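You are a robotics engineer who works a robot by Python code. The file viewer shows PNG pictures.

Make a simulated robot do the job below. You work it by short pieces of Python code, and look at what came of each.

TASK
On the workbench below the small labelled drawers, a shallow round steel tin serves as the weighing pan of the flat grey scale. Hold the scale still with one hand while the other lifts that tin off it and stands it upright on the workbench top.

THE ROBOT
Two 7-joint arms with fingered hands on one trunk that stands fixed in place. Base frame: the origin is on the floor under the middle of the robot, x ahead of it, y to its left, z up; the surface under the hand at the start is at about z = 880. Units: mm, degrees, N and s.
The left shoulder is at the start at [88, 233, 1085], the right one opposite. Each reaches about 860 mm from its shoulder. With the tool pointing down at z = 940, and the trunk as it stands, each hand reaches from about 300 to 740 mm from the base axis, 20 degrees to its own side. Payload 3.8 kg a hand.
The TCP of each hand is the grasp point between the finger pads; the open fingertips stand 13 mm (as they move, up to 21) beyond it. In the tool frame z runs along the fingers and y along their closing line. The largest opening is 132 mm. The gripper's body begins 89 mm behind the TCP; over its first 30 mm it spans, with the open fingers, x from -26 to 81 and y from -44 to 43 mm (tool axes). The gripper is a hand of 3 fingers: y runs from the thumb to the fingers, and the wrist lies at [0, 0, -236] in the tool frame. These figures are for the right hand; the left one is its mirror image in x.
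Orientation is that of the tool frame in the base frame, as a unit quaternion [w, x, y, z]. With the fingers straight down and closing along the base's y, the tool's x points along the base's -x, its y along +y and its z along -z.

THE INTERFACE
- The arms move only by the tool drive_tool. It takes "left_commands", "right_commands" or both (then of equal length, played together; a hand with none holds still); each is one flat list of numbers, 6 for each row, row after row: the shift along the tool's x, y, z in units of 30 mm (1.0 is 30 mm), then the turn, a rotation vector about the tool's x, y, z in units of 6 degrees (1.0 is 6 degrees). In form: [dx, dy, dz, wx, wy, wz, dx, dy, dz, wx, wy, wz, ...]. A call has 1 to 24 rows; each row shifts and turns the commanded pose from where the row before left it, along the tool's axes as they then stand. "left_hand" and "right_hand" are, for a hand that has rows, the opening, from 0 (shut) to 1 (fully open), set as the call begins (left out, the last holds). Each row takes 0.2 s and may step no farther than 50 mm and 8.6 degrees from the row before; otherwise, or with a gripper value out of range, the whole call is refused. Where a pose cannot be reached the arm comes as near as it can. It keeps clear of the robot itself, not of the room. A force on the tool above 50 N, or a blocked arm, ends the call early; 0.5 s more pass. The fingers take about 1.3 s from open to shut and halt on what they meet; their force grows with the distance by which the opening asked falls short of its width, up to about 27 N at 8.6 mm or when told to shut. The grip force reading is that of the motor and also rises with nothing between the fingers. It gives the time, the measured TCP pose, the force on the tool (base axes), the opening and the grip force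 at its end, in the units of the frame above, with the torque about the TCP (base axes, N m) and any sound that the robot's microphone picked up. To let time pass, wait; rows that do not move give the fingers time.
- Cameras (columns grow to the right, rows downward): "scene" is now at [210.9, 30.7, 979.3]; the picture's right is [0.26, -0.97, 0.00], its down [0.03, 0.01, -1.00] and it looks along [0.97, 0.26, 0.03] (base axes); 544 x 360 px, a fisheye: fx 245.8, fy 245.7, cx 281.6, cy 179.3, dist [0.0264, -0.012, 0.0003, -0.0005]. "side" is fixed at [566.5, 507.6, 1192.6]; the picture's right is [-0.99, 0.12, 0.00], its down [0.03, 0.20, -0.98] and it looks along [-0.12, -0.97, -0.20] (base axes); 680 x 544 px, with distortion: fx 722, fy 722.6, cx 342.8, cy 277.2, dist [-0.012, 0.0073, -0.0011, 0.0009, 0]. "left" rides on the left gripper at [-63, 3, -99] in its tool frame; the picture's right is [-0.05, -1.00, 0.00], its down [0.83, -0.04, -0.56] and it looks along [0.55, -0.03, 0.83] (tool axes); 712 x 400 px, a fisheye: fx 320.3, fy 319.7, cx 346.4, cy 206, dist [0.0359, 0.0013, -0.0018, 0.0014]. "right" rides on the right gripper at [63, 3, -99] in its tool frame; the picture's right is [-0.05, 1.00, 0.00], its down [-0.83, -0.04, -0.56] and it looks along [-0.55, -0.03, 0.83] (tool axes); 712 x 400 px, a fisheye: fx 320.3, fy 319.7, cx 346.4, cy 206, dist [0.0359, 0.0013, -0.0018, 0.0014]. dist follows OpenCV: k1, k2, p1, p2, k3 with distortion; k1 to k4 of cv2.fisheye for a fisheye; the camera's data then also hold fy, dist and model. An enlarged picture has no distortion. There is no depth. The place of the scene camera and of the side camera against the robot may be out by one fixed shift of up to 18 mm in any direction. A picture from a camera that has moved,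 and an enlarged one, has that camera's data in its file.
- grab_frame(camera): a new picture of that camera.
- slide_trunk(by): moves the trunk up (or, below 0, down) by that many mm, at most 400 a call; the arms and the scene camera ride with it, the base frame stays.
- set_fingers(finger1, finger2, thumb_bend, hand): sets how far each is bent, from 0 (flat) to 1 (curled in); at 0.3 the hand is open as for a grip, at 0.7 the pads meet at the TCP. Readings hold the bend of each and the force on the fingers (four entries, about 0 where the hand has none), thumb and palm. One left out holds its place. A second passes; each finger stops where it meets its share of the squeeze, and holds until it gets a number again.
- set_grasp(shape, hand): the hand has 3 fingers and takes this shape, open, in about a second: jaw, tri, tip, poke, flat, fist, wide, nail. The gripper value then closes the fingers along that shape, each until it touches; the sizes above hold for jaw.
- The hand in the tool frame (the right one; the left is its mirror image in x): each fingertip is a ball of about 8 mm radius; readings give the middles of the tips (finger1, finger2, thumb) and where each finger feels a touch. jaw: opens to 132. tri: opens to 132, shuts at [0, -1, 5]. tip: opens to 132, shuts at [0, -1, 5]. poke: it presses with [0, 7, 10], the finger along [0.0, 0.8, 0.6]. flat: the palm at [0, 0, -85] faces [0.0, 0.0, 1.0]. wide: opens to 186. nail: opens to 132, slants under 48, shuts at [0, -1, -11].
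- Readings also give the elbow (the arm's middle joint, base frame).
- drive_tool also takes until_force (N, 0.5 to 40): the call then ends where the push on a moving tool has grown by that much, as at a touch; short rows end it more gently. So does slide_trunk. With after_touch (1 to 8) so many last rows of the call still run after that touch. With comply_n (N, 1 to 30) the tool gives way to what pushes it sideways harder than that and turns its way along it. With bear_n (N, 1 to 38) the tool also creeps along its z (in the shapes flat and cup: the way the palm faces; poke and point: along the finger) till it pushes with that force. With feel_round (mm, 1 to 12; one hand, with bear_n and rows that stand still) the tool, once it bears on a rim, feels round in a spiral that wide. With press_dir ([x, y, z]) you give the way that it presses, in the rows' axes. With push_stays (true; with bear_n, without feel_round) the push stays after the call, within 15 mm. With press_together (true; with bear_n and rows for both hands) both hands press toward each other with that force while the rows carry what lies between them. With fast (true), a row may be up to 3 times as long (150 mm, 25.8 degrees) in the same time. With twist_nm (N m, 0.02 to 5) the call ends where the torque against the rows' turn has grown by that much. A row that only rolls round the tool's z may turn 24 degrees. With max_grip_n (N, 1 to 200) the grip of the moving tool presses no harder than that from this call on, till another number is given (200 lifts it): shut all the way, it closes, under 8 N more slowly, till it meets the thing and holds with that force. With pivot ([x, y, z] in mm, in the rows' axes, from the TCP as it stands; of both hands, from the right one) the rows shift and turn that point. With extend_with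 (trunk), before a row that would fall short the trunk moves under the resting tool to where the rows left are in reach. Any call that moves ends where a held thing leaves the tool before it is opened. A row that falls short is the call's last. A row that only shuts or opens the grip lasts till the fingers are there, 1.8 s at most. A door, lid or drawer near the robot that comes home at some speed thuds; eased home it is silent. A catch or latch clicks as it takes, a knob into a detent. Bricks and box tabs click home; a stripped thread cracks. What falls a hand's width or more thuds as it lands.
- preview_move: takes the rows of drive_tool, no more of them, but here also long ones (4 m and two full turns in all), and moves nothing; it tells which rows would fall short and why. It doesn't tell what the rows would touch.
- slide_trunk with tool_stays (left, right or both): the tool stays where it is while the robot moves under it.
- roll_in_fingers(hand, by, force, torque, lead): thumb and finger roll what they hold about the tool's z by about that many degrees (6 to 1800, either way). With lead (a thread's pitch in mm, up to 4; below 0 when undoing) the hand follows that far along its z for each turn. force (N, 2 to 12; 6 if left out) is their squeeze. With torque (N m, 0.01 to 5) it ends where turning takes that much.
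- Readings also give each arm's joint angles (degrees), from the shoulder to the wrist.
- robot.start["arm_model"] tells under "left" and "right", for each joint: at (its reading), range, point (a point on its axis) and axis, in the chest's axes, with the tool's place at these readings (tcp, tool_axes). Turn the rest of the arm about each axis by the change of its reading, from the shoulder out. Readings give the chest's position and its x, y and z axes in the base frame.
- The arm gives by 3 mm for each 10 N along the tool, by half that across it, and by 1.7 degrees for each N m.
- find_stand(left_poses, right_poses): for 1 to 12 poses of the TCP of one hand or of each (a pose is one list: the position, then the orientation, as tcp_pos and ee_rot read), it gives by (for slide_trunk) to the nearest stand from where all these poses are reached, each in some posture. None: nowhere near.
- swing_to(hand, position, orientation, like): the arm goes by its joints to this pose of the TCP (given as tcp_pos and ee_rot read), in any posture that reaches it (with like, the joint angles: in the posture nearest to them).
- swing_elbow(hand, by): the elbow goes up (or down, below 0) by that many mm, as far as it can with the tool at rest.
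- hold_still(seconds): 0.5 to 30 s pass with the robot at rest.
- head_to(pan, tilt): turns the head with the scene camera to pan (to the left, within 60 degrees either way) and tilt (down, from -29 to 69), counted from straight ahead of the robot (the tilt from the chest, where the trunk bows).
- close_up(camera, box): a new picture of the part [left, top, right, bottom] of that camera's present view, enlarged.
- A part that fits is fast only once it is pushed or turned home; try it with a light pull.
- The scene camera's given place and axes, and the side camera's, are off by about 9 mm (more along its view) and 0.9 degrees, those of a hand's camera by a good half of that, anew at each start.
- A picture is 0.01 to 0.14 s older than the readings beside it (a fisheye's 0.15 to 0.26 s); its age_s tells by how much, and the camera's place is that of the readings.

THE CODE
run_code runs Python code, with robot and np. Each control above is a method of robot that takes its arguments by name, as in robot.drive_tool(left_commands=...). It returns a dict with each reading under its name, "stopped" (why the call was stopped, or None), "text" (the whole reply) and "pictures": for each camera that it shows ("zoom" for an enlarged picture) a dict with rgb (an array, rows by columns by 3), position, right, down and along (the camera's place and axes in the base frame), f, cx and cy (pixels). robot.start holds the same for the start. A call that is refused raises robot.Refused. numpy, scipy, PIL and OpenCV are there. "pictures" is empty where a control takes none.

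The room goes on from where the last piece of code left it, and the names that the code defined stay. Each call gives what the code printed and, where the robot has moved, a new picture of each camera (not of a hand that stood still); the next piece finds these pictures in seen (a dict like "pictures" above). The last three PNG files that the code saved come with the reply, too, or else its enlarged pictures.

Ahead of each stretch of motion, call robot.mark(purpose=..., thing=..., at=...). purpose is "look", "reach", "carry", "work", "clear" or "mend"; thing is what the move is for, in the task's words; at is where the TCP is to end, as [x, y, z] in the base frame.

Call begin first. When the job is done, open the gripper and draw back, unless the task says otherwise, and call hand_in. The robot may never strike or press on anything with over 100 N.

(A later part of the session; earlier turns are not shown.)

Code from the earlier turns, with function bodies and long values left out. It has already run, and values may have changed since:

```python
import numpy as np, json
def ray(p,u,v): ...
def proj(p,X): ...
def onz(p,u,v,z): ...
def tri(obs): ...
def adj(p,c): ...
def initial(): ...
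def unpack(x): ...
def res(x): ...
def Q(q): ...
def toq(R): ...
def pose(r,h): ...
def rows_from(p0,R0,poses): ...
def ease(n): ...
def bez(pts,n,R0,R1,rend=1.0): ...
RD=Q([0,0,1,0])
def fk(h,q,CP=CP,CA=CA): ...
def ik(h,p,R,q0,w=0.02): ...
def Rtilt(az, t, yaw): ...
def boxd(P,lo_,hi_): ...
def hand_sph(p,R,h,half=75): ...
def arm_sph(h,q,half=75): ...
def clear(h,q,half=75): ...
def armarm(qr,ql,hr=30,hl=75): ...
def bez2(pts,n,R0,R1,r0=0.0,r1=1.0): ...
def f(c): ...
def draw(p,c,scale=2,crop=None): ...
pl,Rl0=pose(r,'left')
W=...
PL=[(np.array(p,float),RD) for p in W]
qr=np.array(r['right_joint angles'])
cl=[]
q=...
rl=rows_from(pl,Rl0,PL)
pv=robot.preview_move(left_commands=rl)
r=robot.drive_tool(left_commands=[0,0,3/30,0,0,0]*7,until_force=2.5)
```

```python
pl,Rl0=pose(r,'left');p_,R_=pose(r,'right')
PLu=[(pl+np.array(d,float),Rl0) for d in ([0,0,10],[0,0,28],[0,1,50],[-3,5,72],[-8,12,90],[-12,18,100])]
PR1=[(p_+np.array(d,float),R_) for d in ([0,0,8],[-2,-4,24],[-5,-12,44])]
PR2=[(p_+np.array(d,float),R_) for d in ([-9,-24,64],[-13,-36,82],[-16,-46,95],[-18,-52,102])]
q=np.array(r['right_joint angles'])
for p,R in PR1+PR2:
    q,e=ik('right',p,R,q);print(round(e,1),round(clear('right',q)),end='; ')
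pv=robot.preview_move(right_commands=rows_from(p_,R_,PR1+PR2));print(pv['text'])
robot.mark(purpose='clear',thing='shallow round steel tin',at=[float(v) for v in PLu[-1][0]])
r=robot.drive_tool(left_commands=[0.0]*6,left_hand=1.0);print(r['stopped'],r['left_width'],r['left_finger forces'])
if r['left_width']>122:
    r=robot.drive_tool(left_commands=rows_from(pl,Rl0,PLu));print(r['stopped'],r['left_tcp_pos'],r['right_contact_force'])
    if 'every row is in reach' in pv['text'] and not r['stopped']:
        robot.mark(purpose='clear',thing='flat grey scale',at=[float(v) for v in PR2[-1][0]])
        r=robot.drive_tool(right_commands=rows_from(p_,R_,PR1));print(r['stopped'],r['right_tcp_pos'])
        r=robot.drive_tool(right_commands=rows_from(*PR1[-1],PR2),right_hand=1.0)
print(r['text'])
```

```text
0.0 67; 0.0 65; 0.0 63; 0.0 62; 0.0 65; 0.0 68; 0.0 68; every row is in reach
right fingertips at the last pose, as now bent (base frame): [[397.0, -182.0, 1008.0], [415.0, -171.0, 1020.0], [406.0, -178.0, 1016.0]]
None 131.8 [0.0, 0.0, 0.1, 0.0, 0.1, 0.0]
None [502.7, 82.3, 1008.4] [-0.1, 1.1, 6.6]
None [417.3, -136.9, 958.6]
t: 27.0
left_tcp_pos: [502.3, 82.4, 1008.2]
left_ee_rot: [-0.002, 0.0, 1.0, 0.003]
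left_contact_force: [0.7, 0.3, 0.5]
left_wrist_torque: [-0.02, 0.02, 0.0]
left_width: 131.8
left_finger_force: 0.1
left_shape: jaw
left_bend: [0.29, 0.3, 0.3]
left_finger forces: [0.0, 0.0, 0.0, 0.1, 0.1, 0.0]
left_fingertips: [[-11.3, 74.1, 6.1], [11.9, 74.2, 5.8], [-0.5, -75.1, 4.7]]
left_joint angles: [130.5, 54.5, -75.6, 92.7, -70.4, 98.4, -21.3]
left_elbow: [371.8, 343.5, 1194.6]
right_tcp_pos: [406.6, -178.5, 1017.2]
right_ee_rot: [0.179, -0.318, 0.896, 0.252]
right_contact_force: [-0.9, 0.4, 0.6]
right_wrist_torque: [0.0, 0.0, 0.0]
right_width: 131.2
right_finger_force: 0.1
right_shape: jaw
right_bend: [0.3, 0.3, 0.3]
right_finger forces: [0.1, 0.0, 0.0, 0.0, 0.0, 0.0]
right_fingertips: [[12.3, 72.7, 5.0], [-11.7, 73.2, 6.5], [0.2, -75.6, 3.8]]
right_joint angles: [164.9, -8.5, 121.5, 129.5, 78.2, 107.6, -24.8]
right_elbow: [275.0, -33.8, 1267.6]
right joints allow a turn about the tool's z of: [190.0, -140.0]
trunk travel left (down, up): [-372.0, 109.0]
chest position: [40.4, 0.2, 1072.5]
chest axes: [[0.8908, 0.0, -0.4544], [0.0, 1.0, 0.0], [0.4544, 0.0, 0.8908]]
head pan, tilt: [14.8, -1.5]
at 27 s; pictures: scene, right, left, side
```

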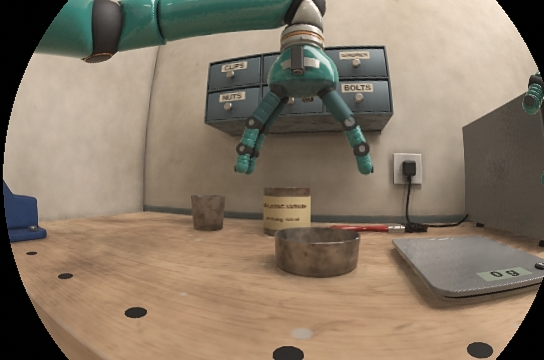

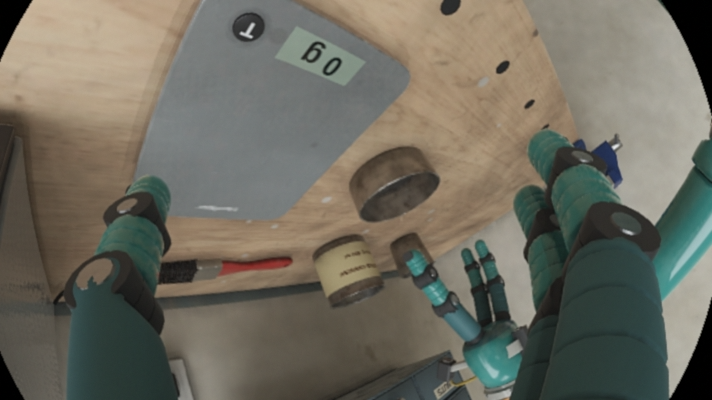

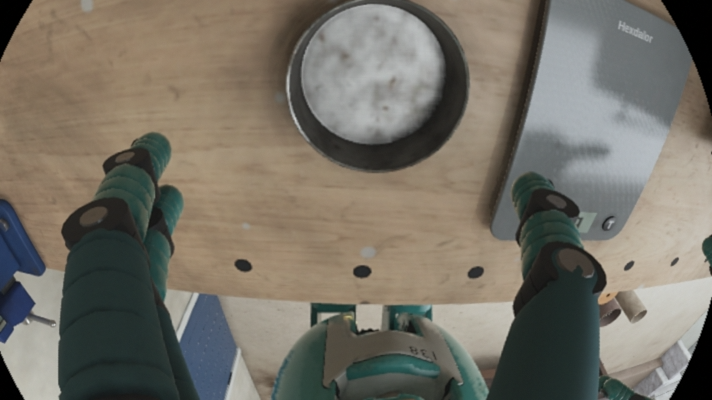

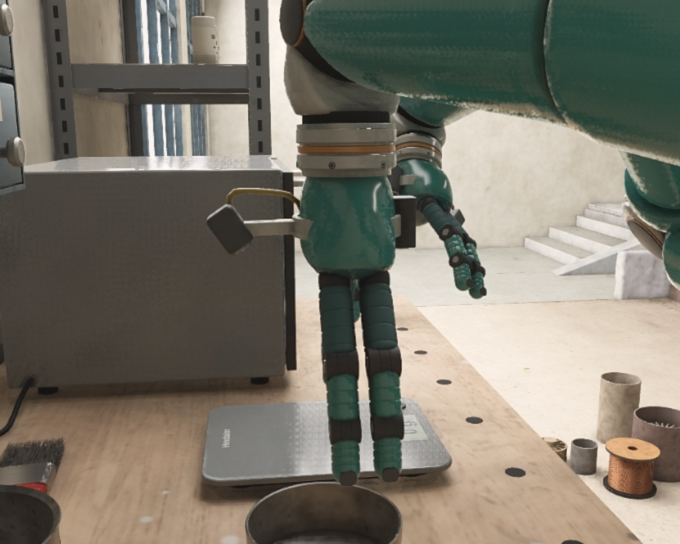

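Request:
hand_in()

```text
Handed in.
```

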